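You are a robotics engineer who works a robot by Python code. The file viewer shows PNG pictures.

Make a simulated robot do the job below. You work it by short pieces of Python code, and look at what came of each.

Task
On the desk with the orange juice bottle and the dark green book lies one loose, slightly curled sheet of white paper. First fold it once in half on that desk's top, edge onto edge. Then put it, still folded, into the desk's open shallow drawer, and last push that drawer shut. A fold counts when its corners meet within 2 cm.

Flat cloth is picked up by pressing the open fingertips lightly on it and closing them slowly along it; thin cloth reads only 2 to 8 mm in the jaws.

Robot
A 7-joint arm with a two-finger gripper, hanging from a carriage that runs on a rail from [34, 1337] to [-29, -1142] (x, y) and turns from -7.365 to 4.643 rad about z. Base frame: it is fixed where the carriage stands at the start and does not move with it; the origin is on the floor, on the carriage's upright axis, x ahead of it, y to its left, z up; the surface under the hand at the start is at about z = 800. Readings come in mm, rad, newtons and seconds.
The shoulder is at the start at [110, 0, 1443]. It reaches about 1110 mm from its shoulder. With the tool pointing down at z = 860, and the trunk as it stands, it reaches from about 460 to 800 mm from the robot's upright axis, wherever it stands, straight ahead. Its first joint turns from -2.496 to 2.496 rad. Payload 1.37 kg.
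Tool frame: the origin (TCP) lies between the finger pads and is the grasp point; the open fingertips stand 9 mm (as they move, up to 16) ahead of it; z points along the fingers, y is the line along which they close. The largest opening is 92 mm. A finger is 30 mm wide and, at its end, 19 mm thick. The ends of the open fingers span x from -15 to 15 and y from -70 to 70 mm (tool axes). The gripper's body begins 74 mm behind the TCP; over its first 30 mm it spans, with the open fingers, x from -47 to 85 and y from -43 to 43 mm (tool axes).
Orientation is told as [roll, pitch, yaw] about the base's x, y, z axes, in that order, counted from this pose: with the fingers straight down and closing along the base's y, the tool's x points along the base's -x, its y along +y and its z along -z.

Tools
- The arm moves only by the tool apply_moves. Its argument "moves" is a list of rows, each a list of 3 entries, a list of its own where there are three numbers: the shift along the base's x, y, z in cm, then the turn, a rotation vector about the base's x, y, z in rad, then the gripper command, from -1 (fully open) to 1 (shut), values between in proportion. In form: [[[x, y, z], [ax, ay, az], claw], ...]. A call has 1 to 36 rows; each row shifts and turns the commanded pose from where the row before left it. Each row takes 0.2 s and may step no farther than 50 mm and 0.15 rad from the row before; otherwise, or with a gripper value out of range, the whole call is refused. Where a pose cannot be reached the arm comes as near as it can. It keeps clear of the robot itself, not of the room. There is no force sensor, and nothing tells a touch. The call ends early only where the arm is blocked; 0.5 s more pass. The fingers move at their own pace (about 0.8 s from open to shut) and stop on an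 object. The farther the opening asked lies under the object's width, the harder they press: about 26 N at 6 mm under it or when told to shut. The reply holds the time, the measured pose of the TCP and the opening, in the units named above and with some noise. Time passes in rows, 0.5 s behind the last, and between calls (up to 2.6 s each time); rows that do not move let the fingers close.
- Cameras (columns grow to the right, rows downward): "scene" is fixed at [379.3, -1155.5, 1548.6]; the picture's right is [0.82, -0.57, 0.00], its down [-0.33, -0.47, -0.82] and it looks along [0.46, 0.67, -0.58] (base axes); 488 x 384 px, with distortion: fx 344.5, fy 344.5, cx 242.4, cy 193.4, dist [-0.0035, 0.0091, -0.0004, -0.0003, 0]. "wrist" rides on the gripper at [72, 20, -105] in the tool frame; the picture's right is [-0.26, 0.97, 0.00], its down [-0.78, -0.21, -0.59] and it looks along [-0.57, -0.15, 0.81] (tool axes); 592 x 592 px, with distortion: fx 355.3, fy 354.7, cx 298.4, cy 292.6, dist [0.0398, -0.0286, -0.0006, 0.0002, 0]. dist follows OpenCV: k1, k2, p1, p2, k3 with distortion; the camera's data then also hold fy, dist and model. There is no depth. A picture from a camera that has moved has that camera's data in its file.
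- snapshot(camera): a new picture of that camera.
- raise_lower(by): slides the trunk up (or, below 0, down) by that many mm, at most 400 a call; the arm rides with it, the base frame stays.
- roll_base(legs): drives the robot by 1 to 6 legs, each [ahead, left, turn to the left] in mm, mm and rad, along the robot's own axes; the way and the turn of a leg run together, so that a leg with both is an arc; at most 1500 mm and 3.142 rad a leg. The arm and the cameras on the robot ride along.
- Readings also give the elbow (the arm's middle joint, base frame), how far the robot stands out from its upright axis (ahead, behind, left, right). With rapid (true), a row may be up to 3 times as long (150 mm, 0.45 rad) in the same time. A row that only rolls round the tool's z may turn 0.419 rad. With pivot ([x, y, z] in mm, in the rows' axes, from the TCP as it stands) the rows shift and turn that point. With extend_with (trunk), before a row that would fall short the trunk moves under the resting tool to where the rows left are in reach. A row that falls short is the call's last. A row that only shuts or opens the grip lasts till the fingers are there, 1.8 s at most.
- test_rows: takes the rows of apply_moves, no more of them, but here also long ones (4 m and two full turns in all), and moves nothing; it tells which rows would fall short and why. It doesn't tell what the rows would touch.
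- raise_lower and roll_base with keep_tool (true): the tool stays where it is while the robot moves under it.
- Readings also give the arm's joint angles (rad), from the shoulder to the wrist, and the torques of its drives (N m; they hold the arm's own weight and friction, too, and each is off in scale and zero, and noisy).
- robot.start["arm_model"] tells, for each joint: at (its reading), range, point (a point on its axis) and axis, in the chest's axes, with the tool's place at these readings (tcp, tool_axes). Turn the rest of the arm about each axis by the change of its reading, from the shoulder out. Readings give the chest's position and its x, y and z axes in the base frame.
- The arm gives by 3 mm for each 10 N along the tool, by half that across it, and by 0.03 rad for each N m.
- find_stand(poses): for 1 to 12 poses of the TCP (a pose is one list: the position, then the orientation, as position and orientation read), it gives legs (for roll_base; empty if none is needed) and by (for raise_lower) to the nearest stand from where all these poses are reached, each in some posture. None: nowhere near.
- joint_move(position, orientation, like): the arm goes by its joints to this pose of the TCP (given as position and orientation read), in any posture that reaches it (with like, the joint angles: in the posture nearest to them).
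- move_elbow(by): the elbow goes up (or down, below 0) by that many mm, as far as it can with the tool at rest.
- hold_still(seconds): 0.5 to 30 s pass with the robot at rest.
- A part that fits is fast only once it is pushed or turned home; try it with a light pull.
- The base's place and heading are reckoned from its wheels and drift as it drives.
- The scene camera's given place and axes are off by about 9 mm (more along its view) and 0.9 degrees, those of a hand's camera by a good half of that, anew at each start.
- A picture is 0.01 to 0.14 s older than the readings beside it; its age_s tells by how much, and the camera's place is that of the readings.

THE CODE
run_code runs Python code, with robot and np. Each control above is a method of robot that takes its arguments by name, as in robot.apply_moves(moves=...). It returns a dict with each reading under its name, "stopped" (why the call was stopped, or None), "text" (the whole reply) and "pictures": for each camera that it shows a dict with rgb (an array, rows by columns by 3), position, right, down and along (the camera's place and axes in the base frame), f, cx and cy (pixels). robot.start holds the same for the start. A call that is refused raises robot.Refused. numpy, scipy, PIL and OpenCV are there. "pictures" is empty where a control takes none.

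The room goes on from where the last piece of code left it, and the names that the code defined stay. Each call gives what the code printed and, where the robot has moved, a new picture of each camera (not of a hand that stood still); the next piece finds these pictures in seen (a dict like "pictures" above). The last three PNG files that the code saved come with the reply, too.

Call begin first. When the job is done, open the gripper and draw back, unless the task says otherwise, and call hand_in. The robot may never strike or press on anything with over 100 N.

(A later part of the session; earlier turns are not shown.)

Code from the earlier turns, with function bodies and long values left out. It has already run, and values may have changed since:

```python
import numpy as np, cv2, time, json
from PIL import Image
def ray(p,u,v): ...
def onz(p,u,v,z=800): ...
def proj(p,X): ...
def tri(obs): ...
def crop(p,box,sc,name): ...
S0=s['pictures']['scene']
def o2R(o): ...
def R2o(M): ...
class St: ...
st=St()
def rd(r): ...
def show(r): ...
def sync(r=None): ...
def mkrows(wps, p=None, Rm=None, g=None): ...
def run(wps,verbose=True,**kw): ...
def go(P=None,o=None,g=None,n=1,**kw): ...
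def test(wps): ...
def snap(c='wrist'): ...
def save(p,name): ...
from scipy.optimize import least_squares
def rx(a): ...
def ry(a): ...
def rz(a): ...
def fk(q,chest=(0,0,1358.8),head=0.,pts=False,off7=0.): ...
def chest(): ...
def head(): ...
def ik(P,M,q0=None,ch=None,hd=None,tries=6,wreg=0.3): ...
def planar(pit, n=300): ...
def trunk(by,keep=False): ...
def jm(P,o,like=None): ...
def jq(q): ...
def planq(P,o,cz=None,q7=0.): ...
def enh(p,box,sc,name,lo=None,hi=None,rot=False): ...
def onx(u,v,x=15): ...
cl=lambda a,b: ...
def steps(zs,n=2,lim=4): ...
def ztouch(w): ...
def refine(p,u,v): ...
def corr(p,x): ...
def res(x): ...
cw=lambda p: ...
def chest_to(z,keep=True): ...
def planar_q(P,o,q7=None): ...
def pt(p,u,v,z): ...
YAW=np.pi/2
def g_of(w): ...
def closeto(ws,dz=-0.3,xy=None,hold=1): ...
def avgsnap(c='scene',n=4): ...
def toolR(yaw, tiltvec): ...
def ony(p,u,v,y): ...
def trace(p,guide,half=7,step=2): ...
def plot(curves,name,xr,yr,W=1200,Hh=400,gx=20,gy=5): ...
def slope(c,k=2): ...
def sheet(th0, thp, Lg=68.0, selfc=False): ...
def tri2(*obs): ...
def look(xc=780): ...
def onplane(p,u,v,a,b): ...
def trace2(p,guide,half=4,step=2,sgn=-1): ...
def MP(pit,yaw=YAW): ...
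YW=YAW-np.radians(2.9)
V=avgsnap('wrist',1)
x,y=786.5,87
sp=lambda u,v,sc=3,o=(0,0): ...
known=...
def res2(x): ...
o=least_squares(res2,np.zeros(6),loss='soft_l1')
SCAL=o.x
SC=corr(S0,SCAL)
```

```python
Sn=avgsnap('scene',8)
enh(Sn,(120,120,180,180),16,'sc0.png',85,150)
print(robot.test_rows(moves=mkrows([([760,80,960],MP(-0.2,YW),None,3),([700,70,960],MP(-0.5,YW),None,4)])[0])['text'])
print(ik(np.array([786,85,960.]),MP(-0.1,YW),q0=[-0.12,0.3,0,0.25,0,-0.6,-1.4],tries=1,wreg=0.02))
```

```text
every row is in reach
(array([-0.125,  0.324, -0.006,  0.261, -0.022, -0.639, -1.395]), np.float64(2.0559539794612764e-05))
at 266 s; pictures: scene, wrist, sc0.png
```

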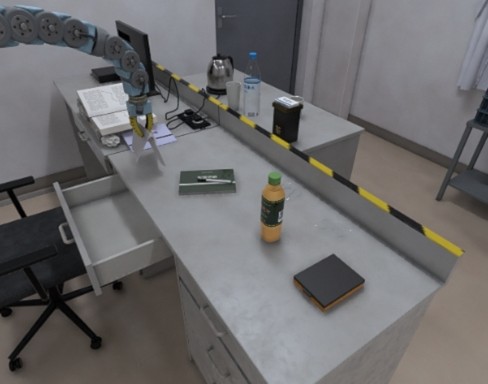

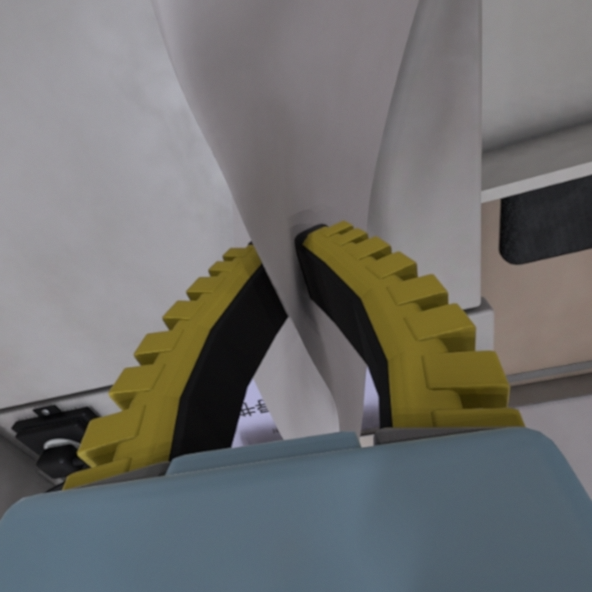

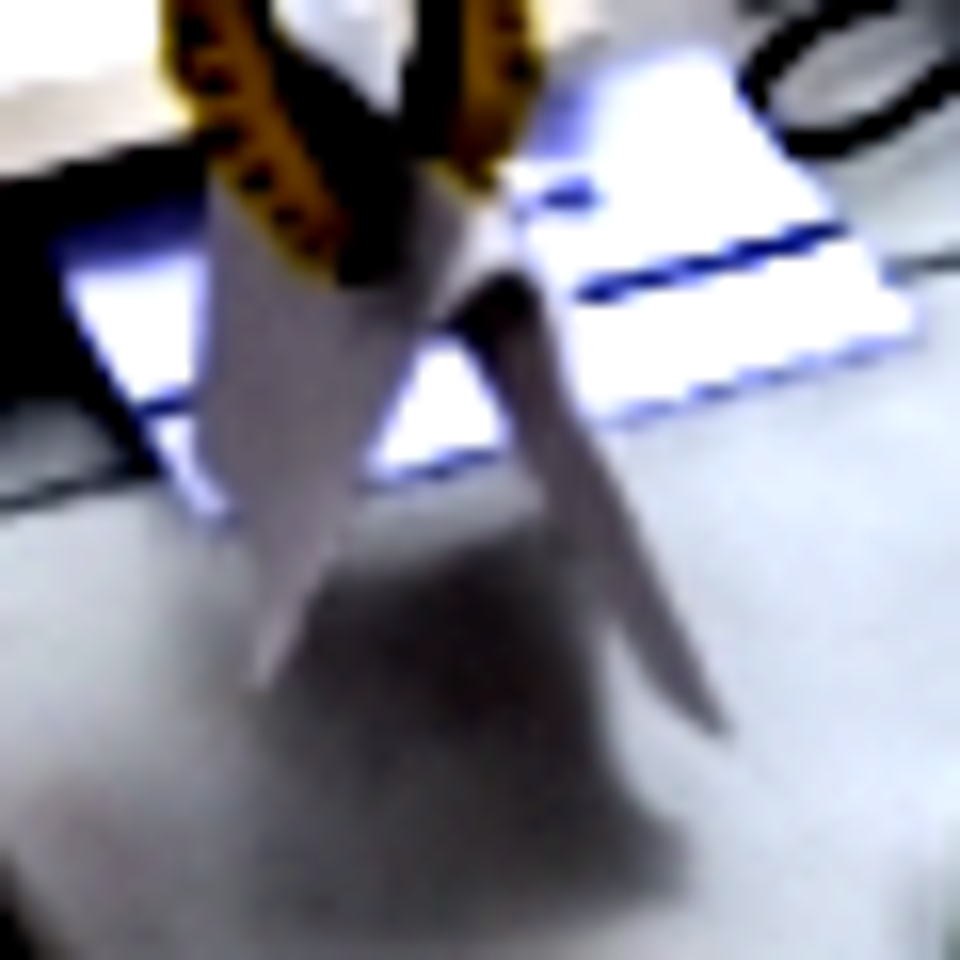

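```python
trunk(70)
q,e=ik(np.array([780,80,1020.]),MP(-0.15,YW),q0=[-0.12,0.3,0,0.25,0,-0.6,-1.4],tries=1,wreg=0.02);print(q,e)
jm([780,80,1020],MP(-0.15,YW),q)
go([745,72,1010],MP(-0.7,YAW),n=10)
trunk(-70)
enh(avgsnap('scene',4),(80,100,200,200),10,'sc.png',60,180)
```

```text
t 267.6 pos [785.3, 85.2, 1015.9] ori [0.002, -0.001, 1.52] w 6.0 stop None
  q [0.082, 0.56, -0.15, -0.141, 0.037, -0.37, -1.319] tau [-0.46, 27.14, -0.84, 6.18, -0.09, -0.29, -0.16] elbow [604.7, 45.2, 1402.4] trunk [-418.0, 163.0]
[-0.14   0.293  0.01   0.292 -0.006 -0.633 -1.398] 5.1040272104355045e-06
t 272.5 pos [780.0, 80.1, 1021.3] ori [-0.146, -0.011, 1.524] w 6.0 stop None
  q [0.246, 0.304, -0.309, 0.262, -0.414, -0.625, -1.447] tau [-0.41, 26.3, -8.21, 6.63, -0.13, 0.3, -0.11] elbow [517.6, 62.3, 1235.3] trunk [-397.0, 184.0]
t 275.4 pos [745.0, 74.0, 1009.6] ori [-0.695, -0.003, 1.575] w 6.0 stop None
  q [0.038, 0.108, -0.302, 0.464, -0.534, -0.482, -1.77] tau [-0.19, 19.28, -3.3, 7.32, 0.19, 0.39, -0.28] elbow [372.2, 115.2, 1126.0] trunk [-397.0, 184.0]
t 277.2 pos [744.1, 72.9, 940.1] ori [-0.699, 0.003, 1.574] w 6.0 stop None
  q [0.037, 0.108, -0.304, 0.466, -0.539, -0.482, -1.772] tau [0.15, 21.17, -6.6, 6.85, 0.24, 1.2, -0.19] elbow [369.8, 112.1, 1053.2] trunk [-327.0, 254.0]
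at 278 s; pictures: scene, wrist, sc.png
```

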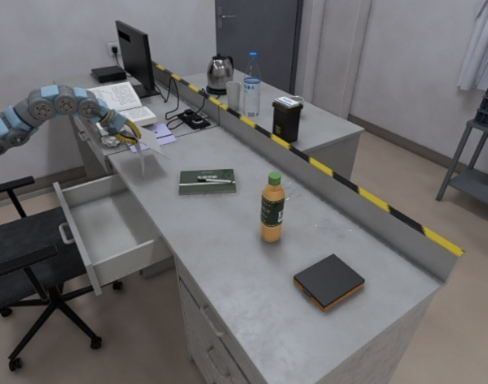

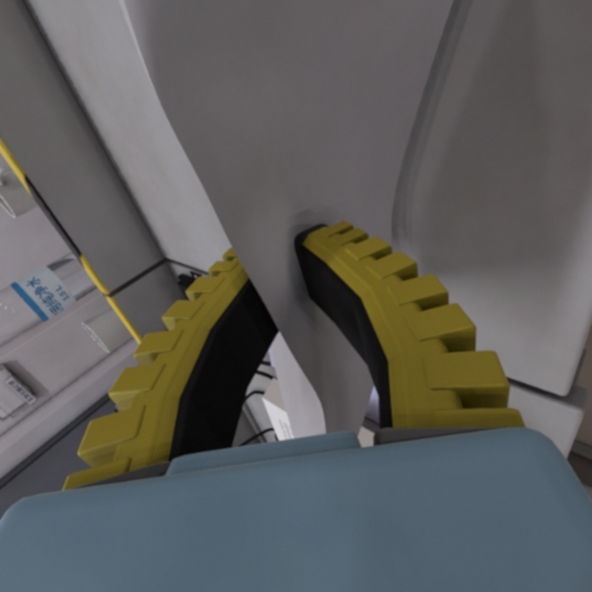

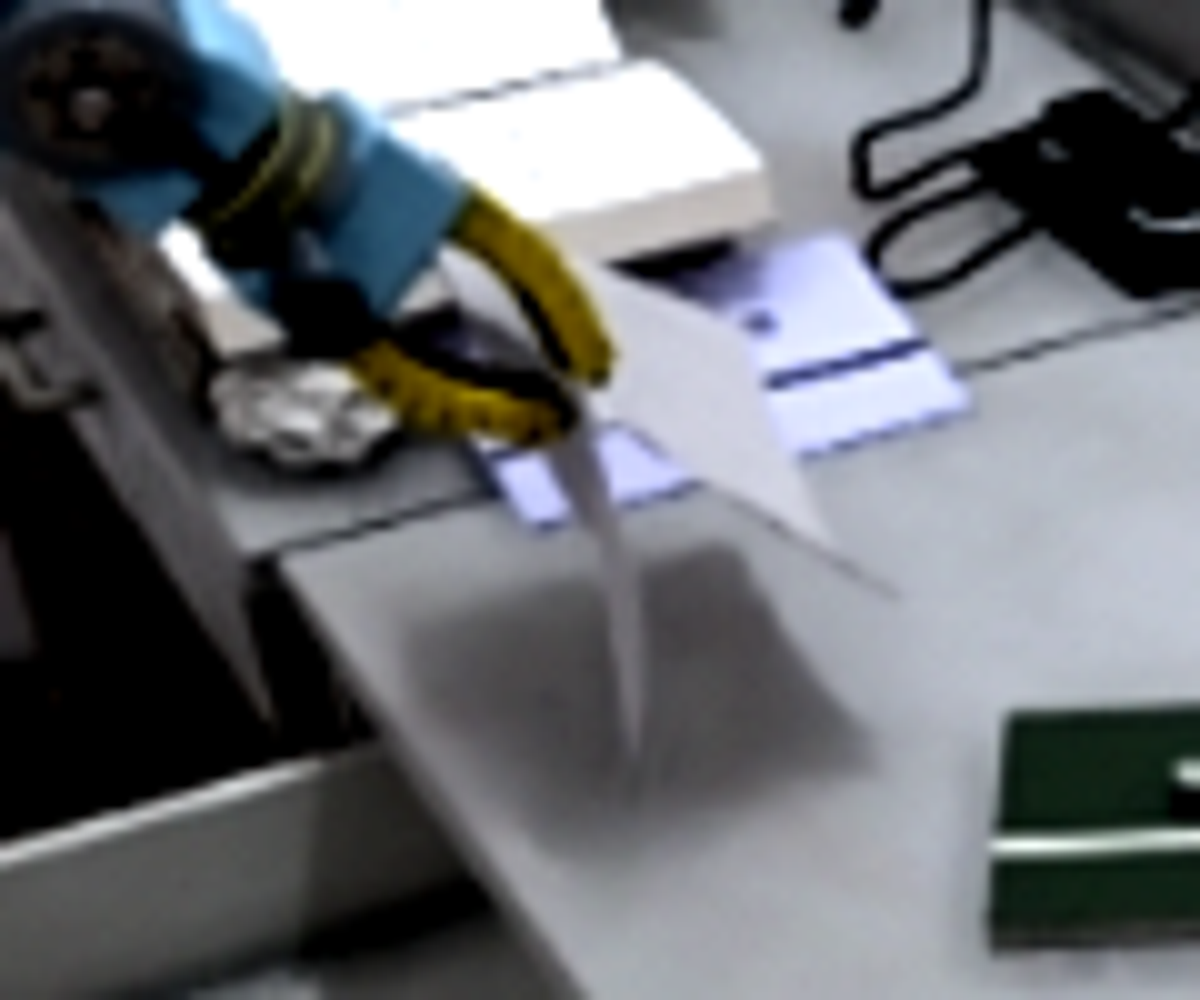

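```python
YE=YAW-0.025
go([725,72,935],MP(-1.25,YE),n=10)
enh(avgsnap('scene',4),(80,110,200,210),10,'sc0.png',60,180)
go([690,72,875],n=8)
enh(avgsnap('scene',4),(80,110,200,210),10,'sc.png',60,180)
print(fk(st.last['joint angles'],chest(),head(),True)[2].round(0))
```

```text
t 280.2 pos [725.7, 71.5, 934.4] ori [-1.248, -0.024, 1.564] w 6.0 stop None
  q [0.028, 0.0, -0.26, 0.459, -0.246, -0.192, -1.84] tau [1.19, 17.26, -6.18, 9.06, 0.2, 1.37, -0.21] elbow [262.0, 102.0, 978.3] trunk [-327.0, 254.0]
t 283.1 pos [689.7, 72.0, 872.9] ori [-1.247, -0.027, 1.563] w 6.0 stop None
  q [0.037, -0.031, -0.22, 0.433, -0.173, -0.129, -1.822] tau [0.55, 13.63, -5.92, 8.08, 0.01, 1.39, -0.31] elbow [224.7, 95.2, 952.7] trunk [-327.0, 254.0]
[[ 110.   -1. 1409.]
 [ 108.   -1. 1341.]
 [ 104.   -1. 1273.]
 [  98.   -1. 1205.]
 [  92.   15. 1139.]
 [  88.   44. 1078.]
 [ 112.   69. 1019.]
 [ 161.   86.  975.]
 [ 225.   92.  952.]
 [ 353.   78.  959.]
 [ 421.   73.  954.]
 [ 487.   70.  941.]
 [ 690.   70.  874.]]
at 284 s; pictures: scene, wrist, sc0.png, sc.png
```

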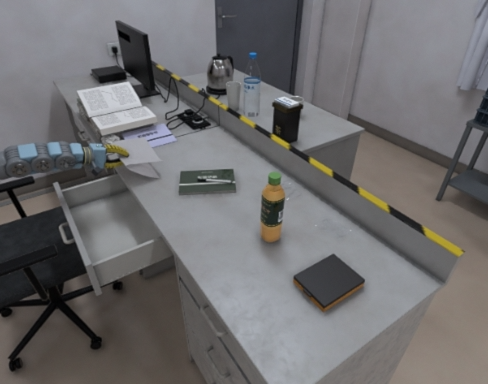

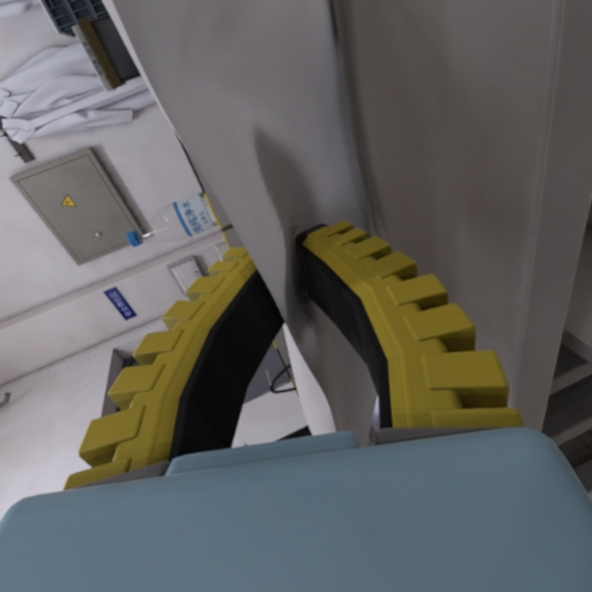

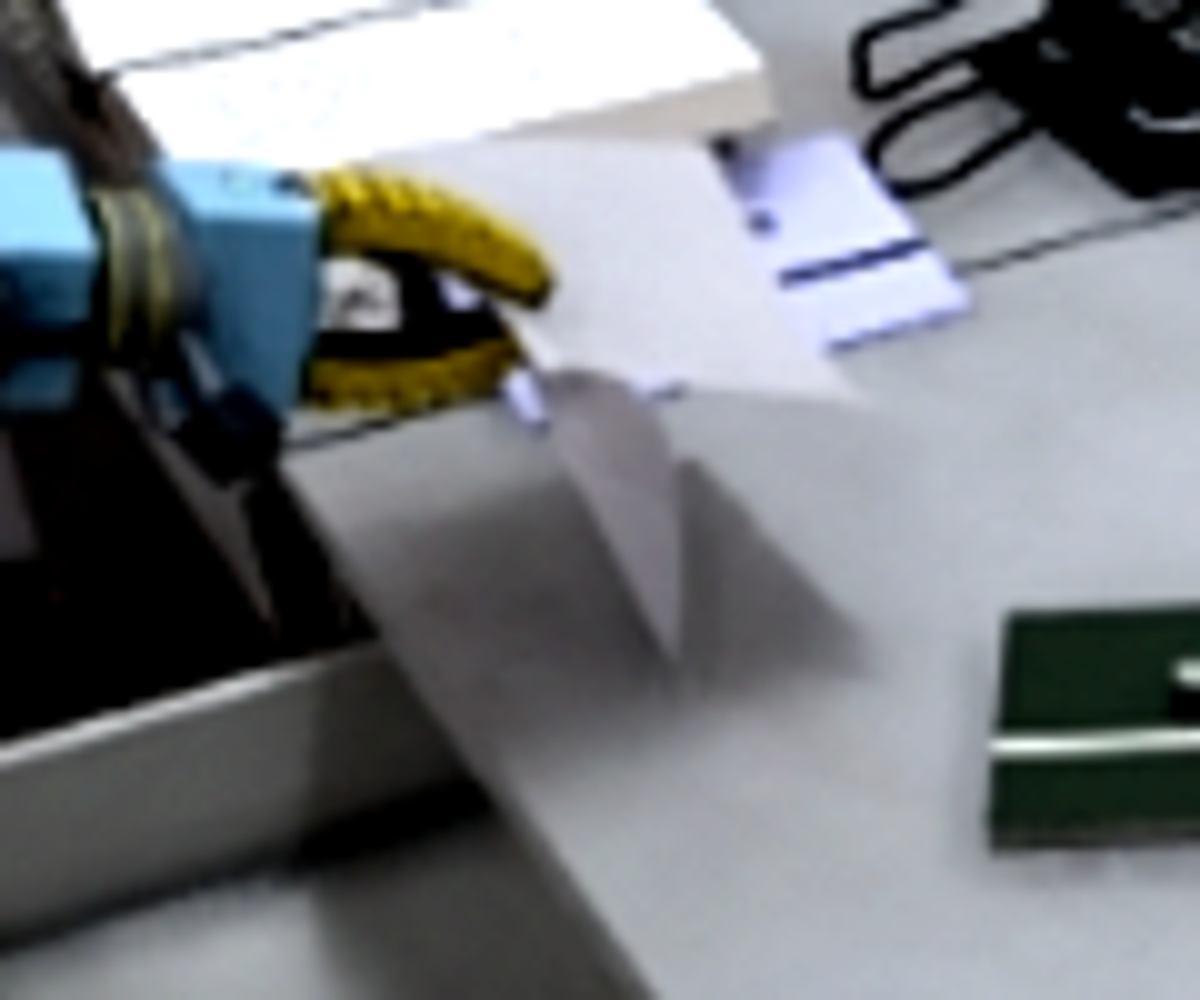

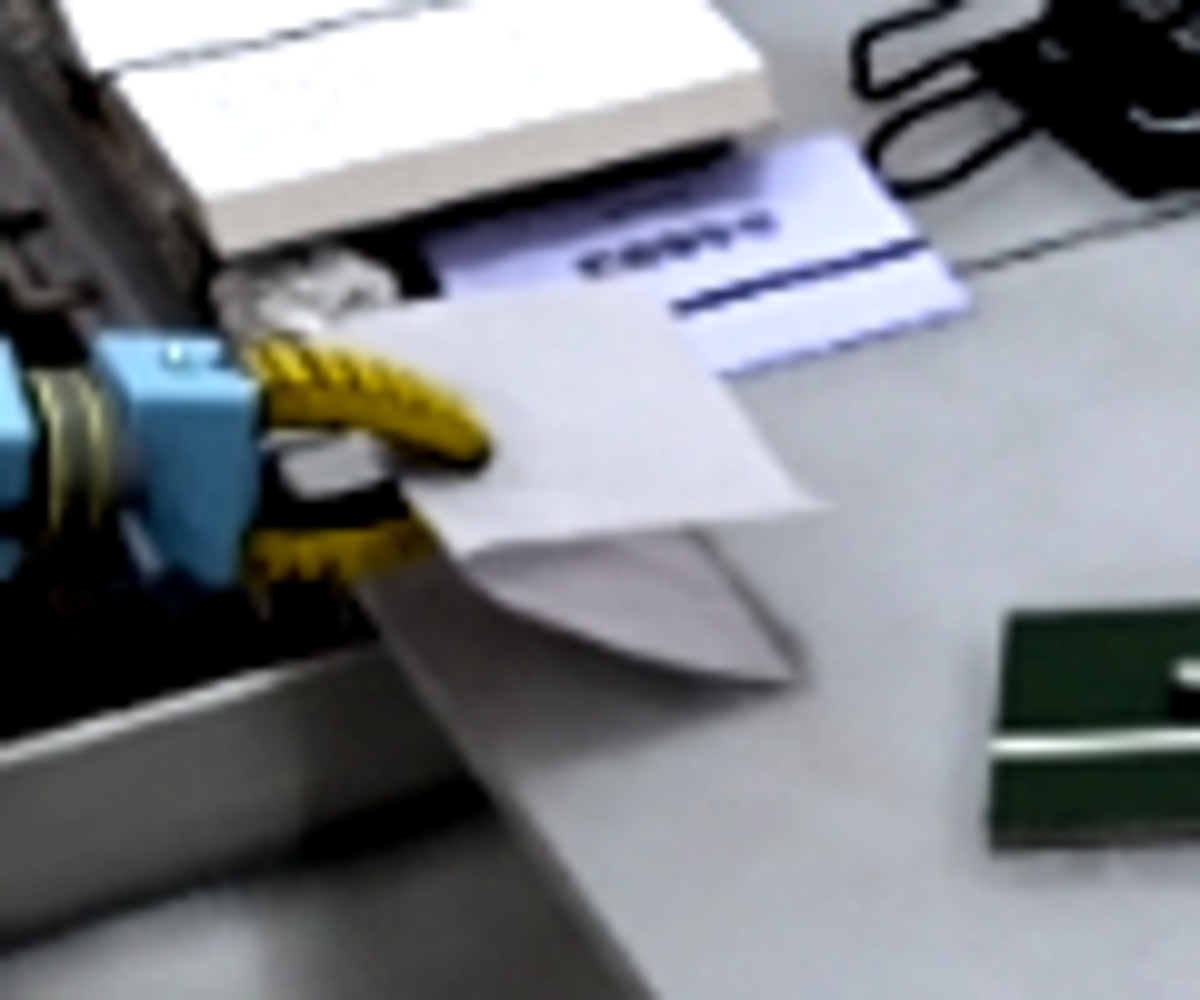

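```python
go([637,72,840],n=8)
enh(avgsnap('scene',4),(70,120,190,220),10,'sc0.png',60,180)
go([635,72,812],n=6)
enh(avgsnap('scene',4),(70,120,190,220),10,'sc.png',60,180)
print(fk(st.last['joint angles'],chest(),head(),True)[2].round(0))
```

```text
t 285.6 pos [638.8, 72.7, 839.6] ori [-1.247, -0.027, 1.563] w 6.0 stop None
  q [0.0, -0.072, -0.194, 0.436, -0.143, -0.094, -1.791] tau [0.37, 10.25, -4.9, 7.94, -0.12, 1.39, -0.23] elbow [171.0, 82.6, 936.8] trunk [-327.0, 254.0]
t 287.3 pos [635.8, 71.3, 811.5] ori [-1.248, -0.025, 1.563] w 6.0 stop None
  q [0.021, -0.065, -0.175, 0.407, -0.133, -0.061, -1.768] tau [-1.01, 12.53, -5.77, 8.29, 0.0, 1.58, -0.12] elbow [172.2, 78.3, 928.9] trunk [-327.0, 254.0]
[[ 110.   -1. 1409.]
 [ 106.   -1. 1341.]
 [  97.   -1. 1274.]
 [  84.   -0. 1207.]
 [  71.   12. 1141.]
 [  59.   35. 1078.]
 [  75.   56. 1015.]
 [ 115.   72.  962.]
 [ 174.   78.  929.]
 [ 302.   73.  910.]
 [ 369.   71.  897.]
 [ 434.   70.  879.]
 [ 637.   70.  812.]]
at 288 s; pictures: scene, wrist, sc0.png, sc.png
```

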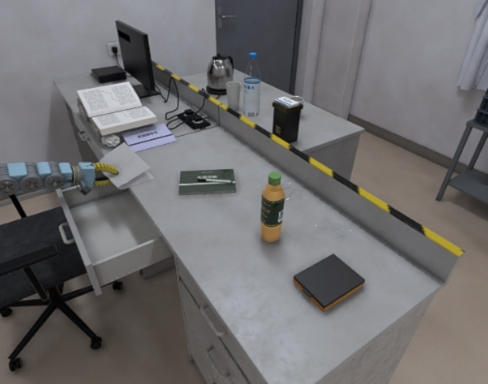

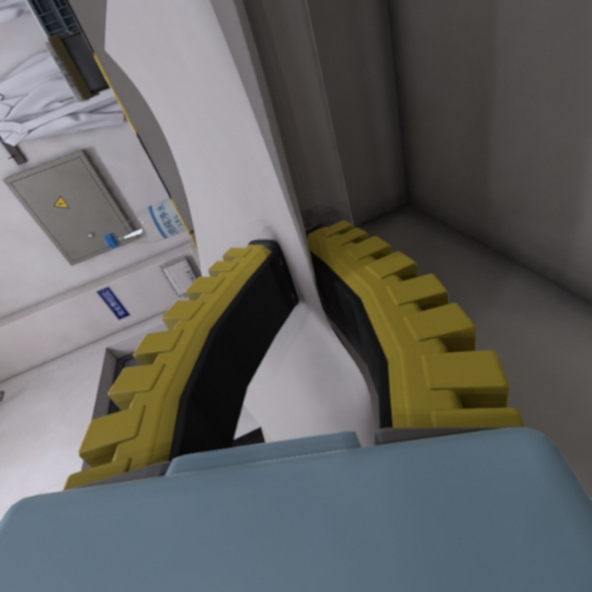

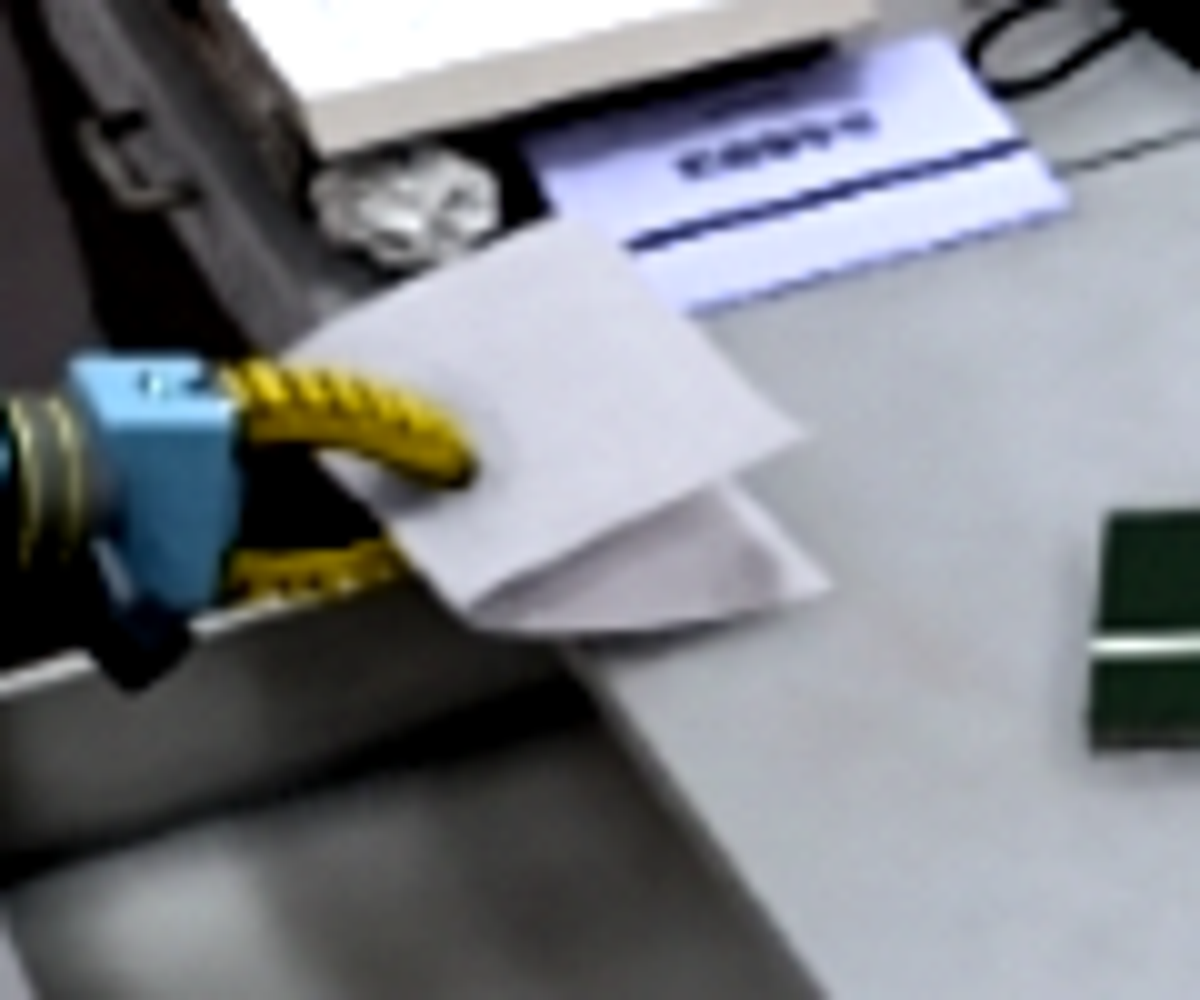

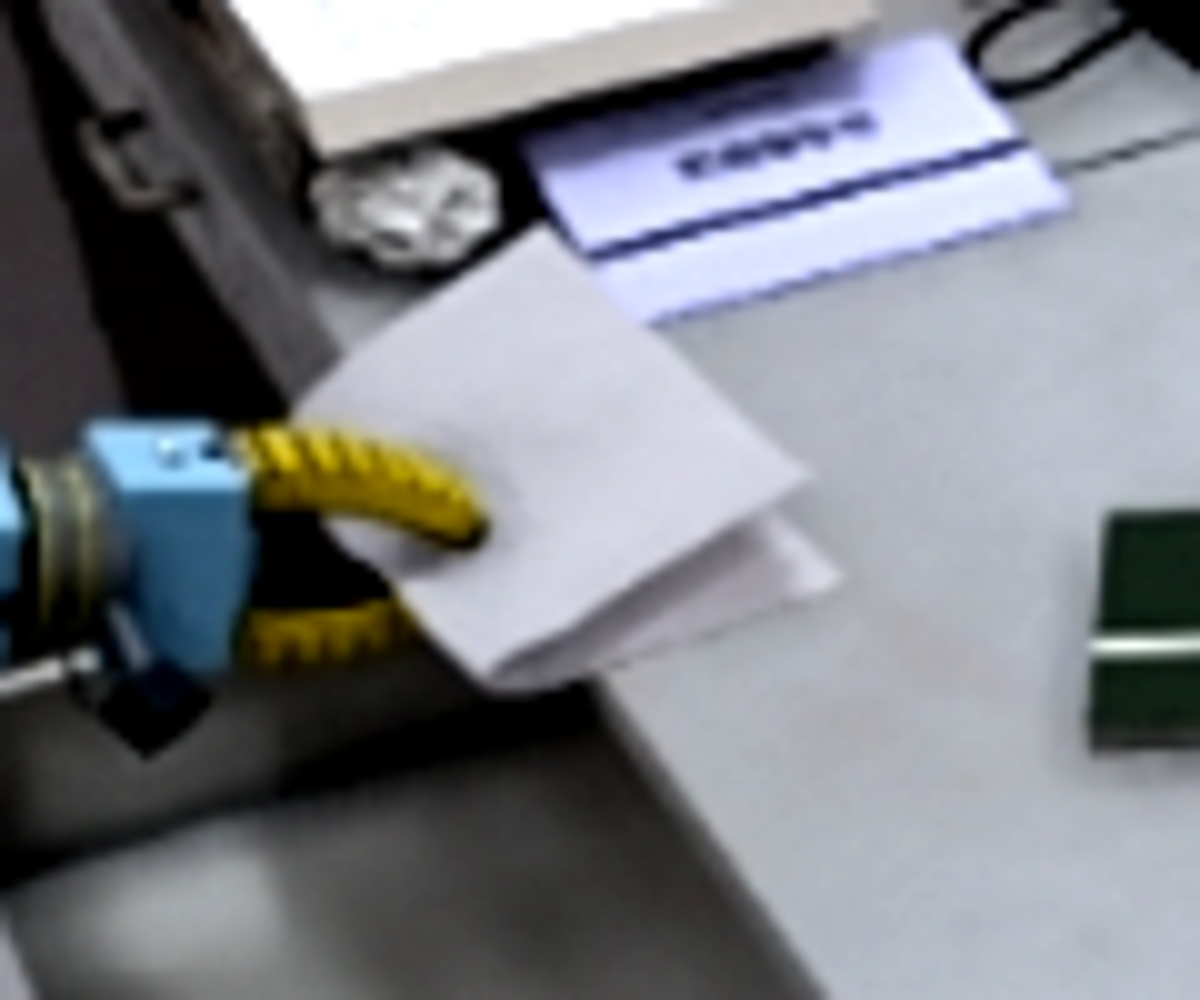

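```python
go([636,72,808],n=2)
ims=[]
def sc_crop(box=(80,130,180,205),n=3,sc=6):
    im=avgsnap('scene',n)['rgb'][box[1]:box[3],box[0]:box[2]].astype(float)
    im=np.clip((im-50)/(185-50),0,1)*255
    return np.array(Image.fromarray(im.astype(np.uint8)).resize((im.shape[1]*sc,im.shape[0]*sc),Image.BICUBIC))
ims.append(sc_crop())
for w in (9.5,13,17):
    r=run([(None,None,g_of(w),1),(None,None,None,1)],verbose=False);print(r['width']); ims.append(sc_crop())
Image.fromarray(np.vstack([np.hstack(ims[:2]),np.hstack(ims[2:])])).save('sc.png')
```

```text
t 288.6 pos [636.8, 70.7, 806.1] ori [-1.249, -0.025, 1.562] w 6.0 stop None
  q [0.026, -0.063, -0.173, 0.4, -0.131, -0.056, -1.763] tau [-1.05, 10.36, -5.66, 8.57, -0.03, 1.51, -0.18] elbow [176.4, 76.4, 927.6] trunk [-327.0, 254.0]
8.3
12.5
17.7
at 294 s; pictures: scene, wrist, sc.png
```

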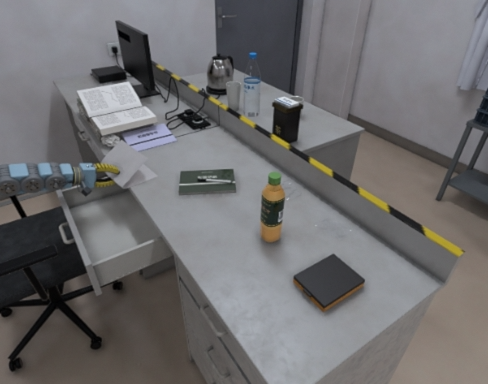

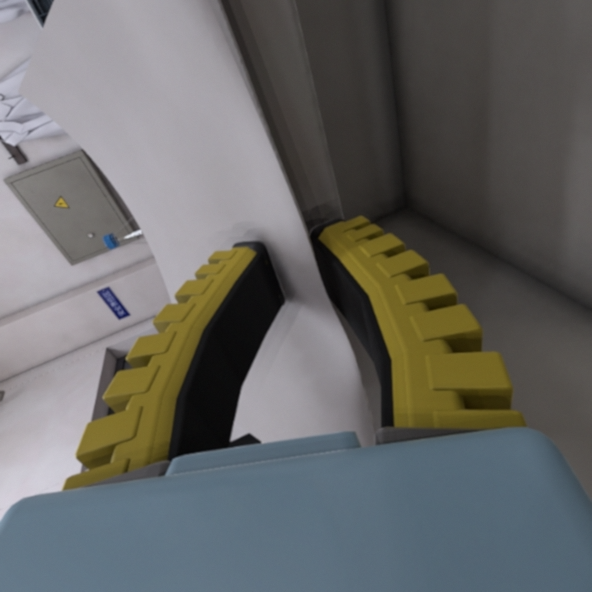

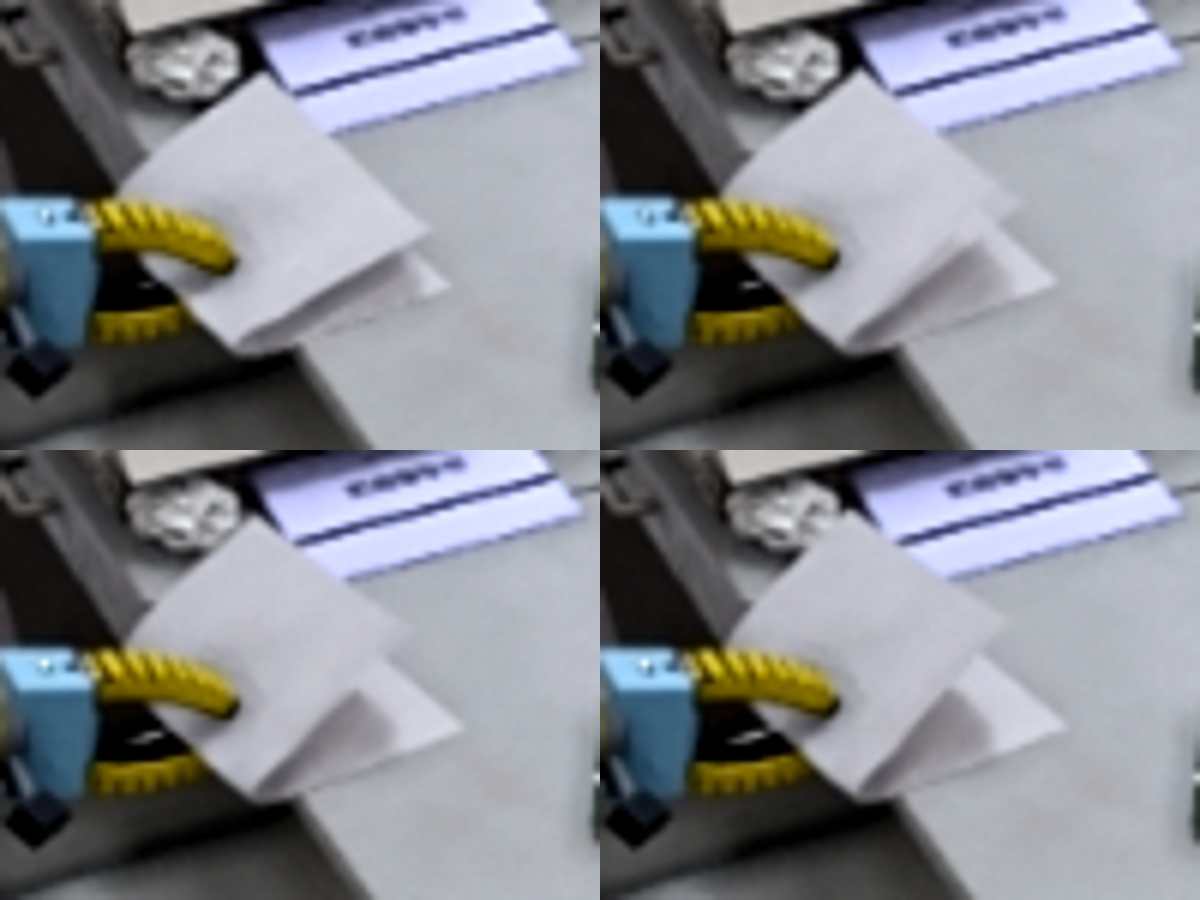

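```python
ims=[];wi=[]
for w in (21,25):
    r=run([(None,None,g_of(w),1),(None,None,None,1)],verbose=False);print(r['width']); ims.append(sc_crop((80,120,180,205))); wi.append(snap()['rgb'])
Image.fromarray(np.hstack(ims)).save('sc.png');Image.fromarray(np.hstack(wi)).save('w.png')
```

```text
22.4
25.6
at 296 s; pictures: scene, wrist, sc.png, w.png
```

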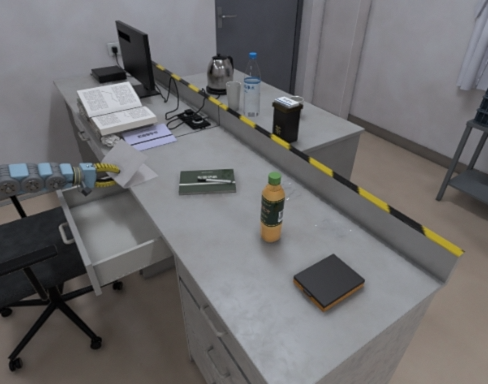

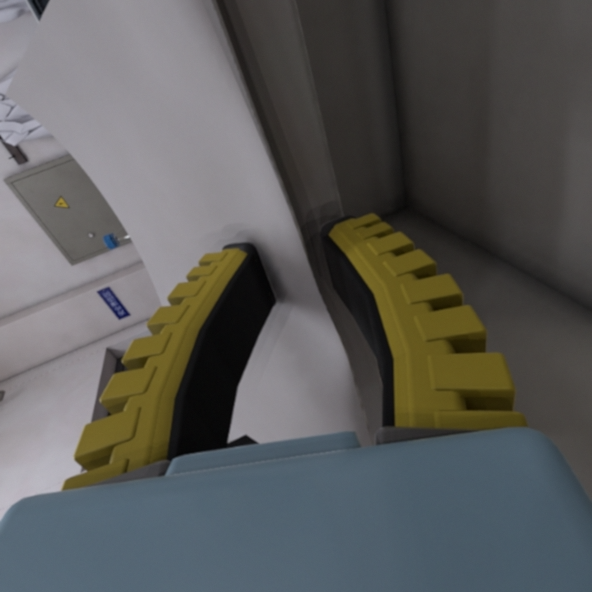

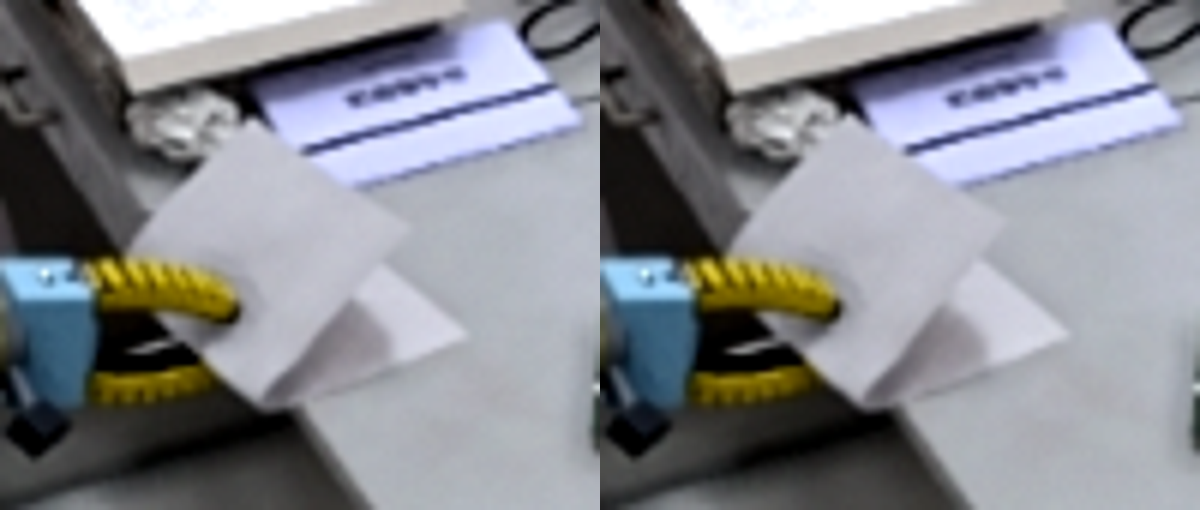

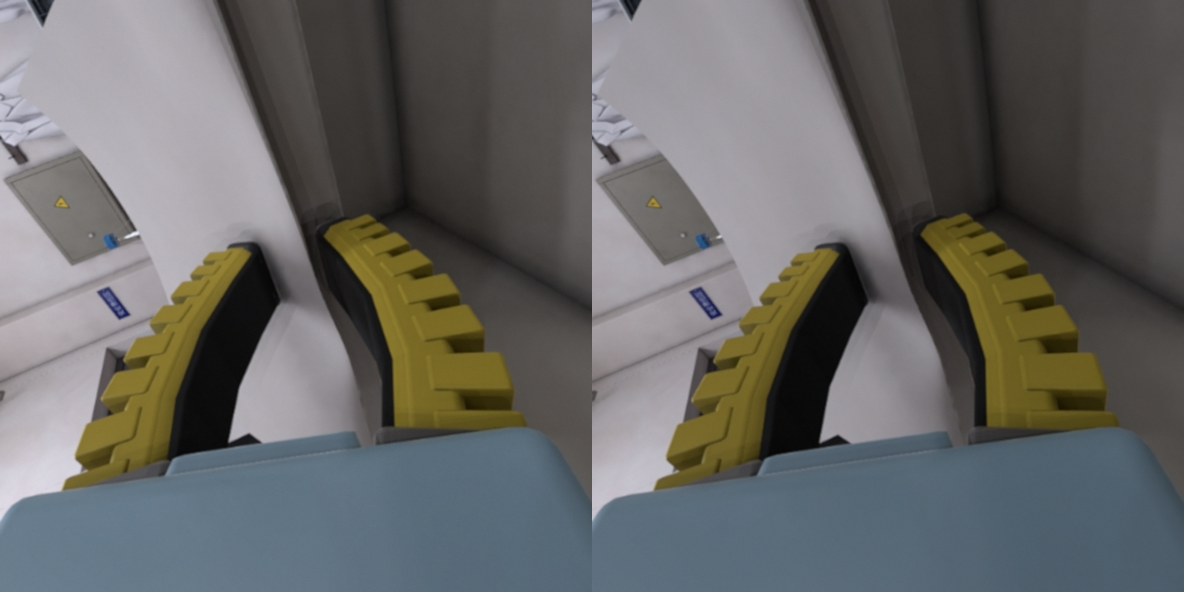

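```python
ims=[];wi=[]
for w in (31,37):
    r=run([(None,None,g_of(w),1),(None,None,None,1)],verbose=False);print(r['width']); ims.append(sc_crop((80,120,180,205))); wi.append(snap()['rgb'])
Image.fromarray(np.hstack(ims)).save('sc.png');Image.fromarray(np.hstack(wi)).save('w.png')
```

```text
32.1
38.1
at 298 s; pictures: scene, wrist, sc.png, w.png
```

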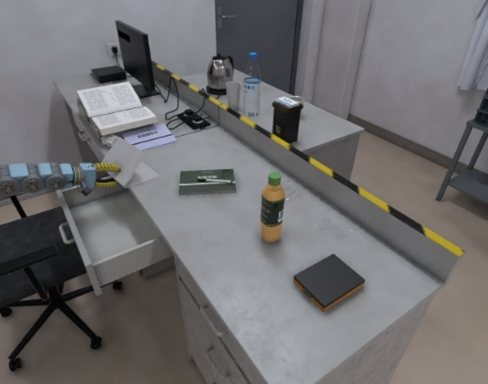

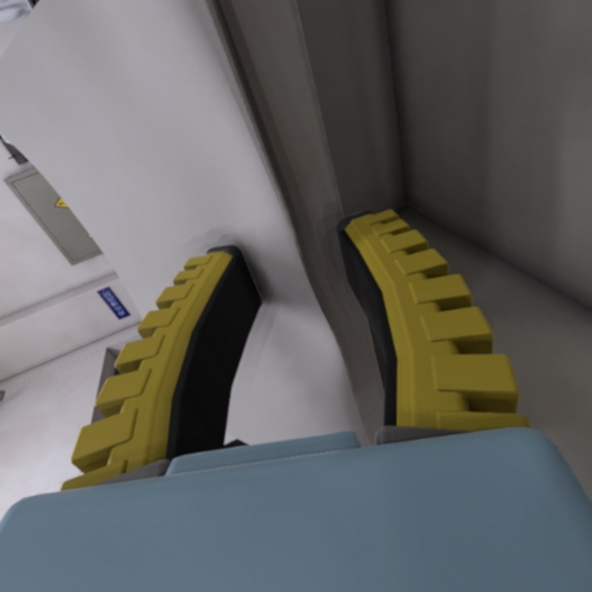

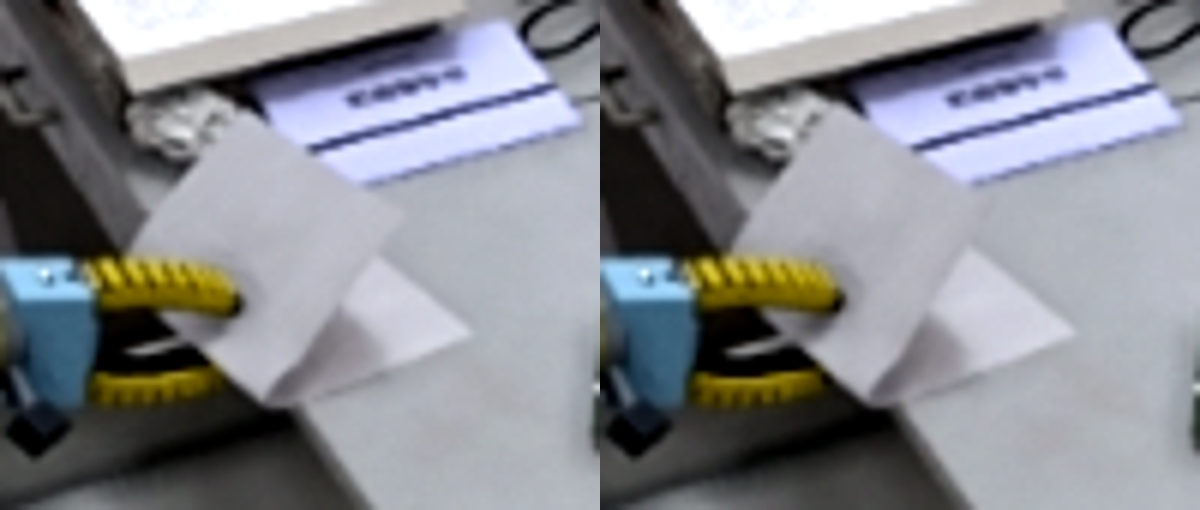

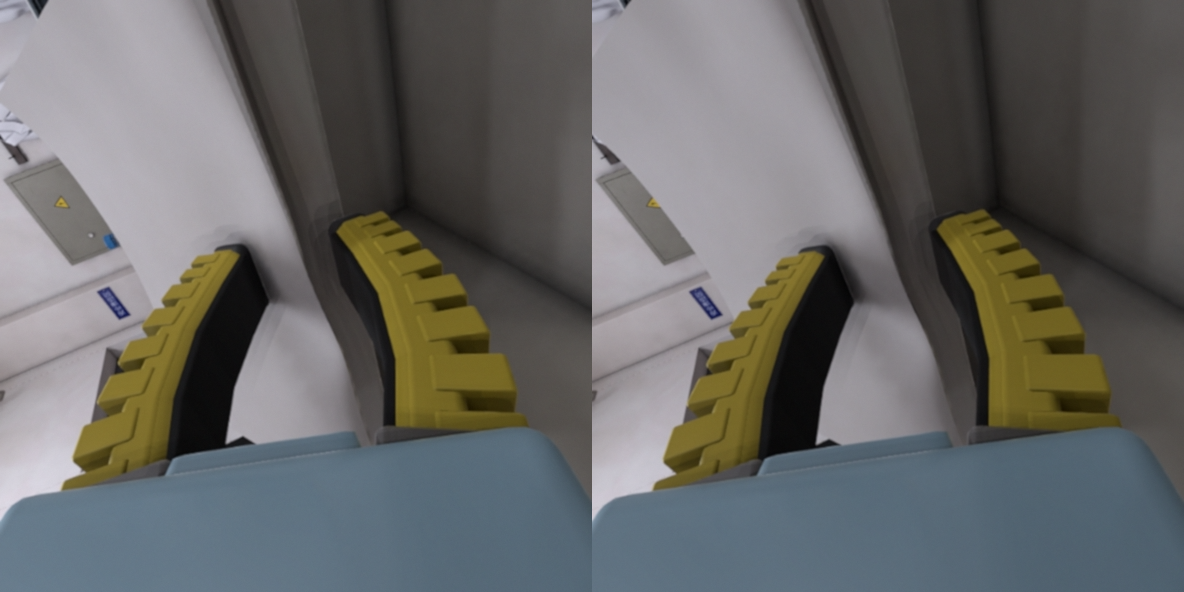

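```python
ims=[];wi=[]
for w in (44,52):
    r=run([(None,None,g_of(w-4),1),(None,None,g_of(w),1),(None,None,None,1)],verbose=False);print(r['width']); ims.append(sc_crop((80,120,180,205))); wi.append(snap()['rgb'])
Image.fromarray(np.hstack(ims)).save('sc.png');Image.fromarray(np.hstack(wi)).save('w.png')
```

```text
44.9
52.7
at 301 s; pictures: scene, wrist, sc.png, w.png
```

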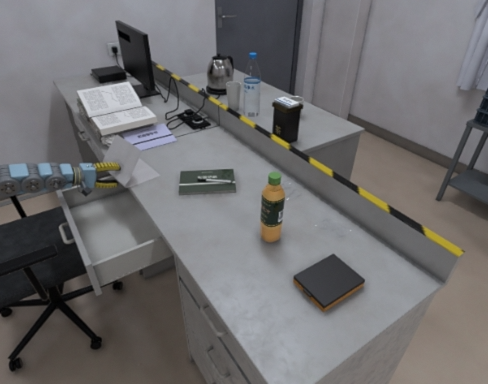

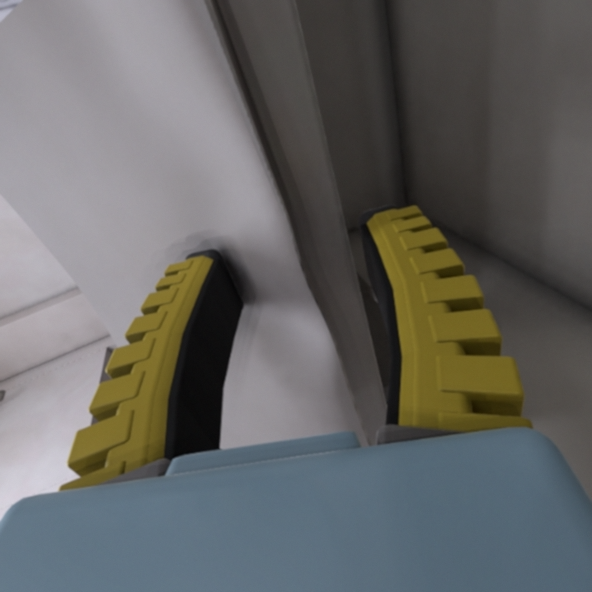

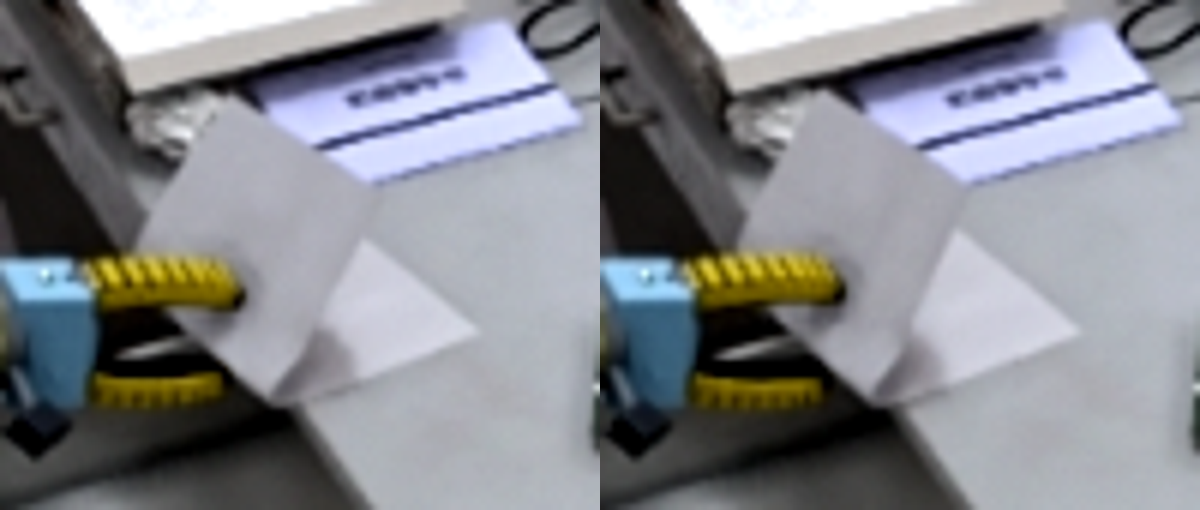

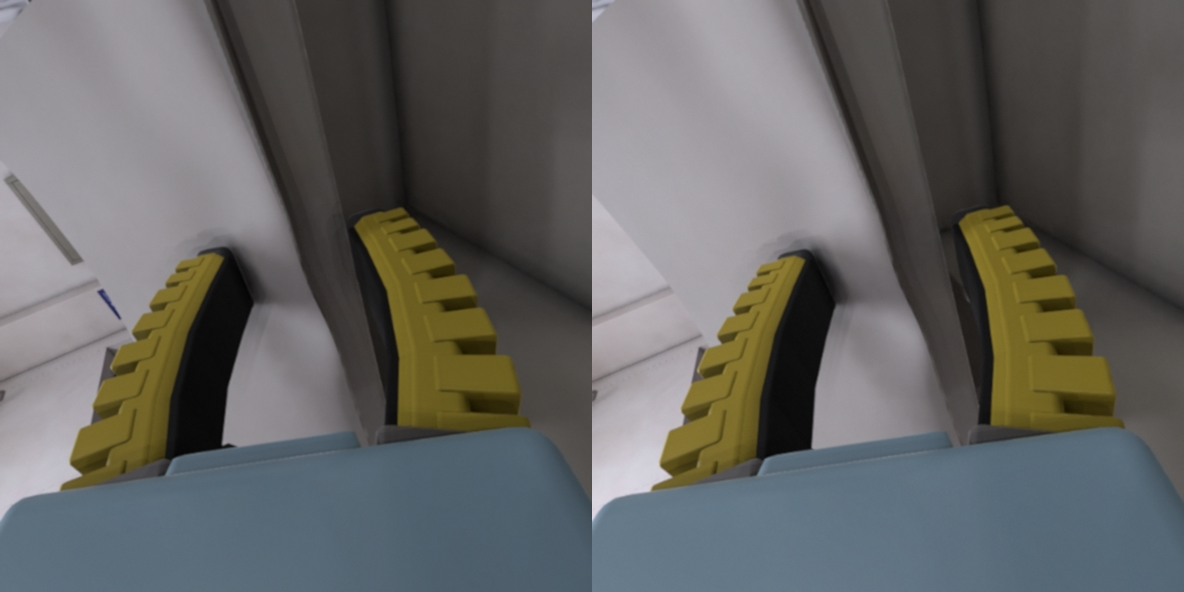

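```python
ims=[];wi=[]
for w in (62,72):
    r=run([(None,None,g_of(w-5),1),(None,None,g_of(w),1),(None,None,None,1)],verbose=False);print(r['width']); ims.append(sc_crop((80,120,180,205))); wi.append(snap()['rgb'])
Image.fromarray(np.hstack(ims)).save('sc.png');Image.fromarray(np.hstack(wi)).save('w.png')
```

```text
62.4
71.7
at 303 s; pictures: scene, wrist, sc.png, w.png
```

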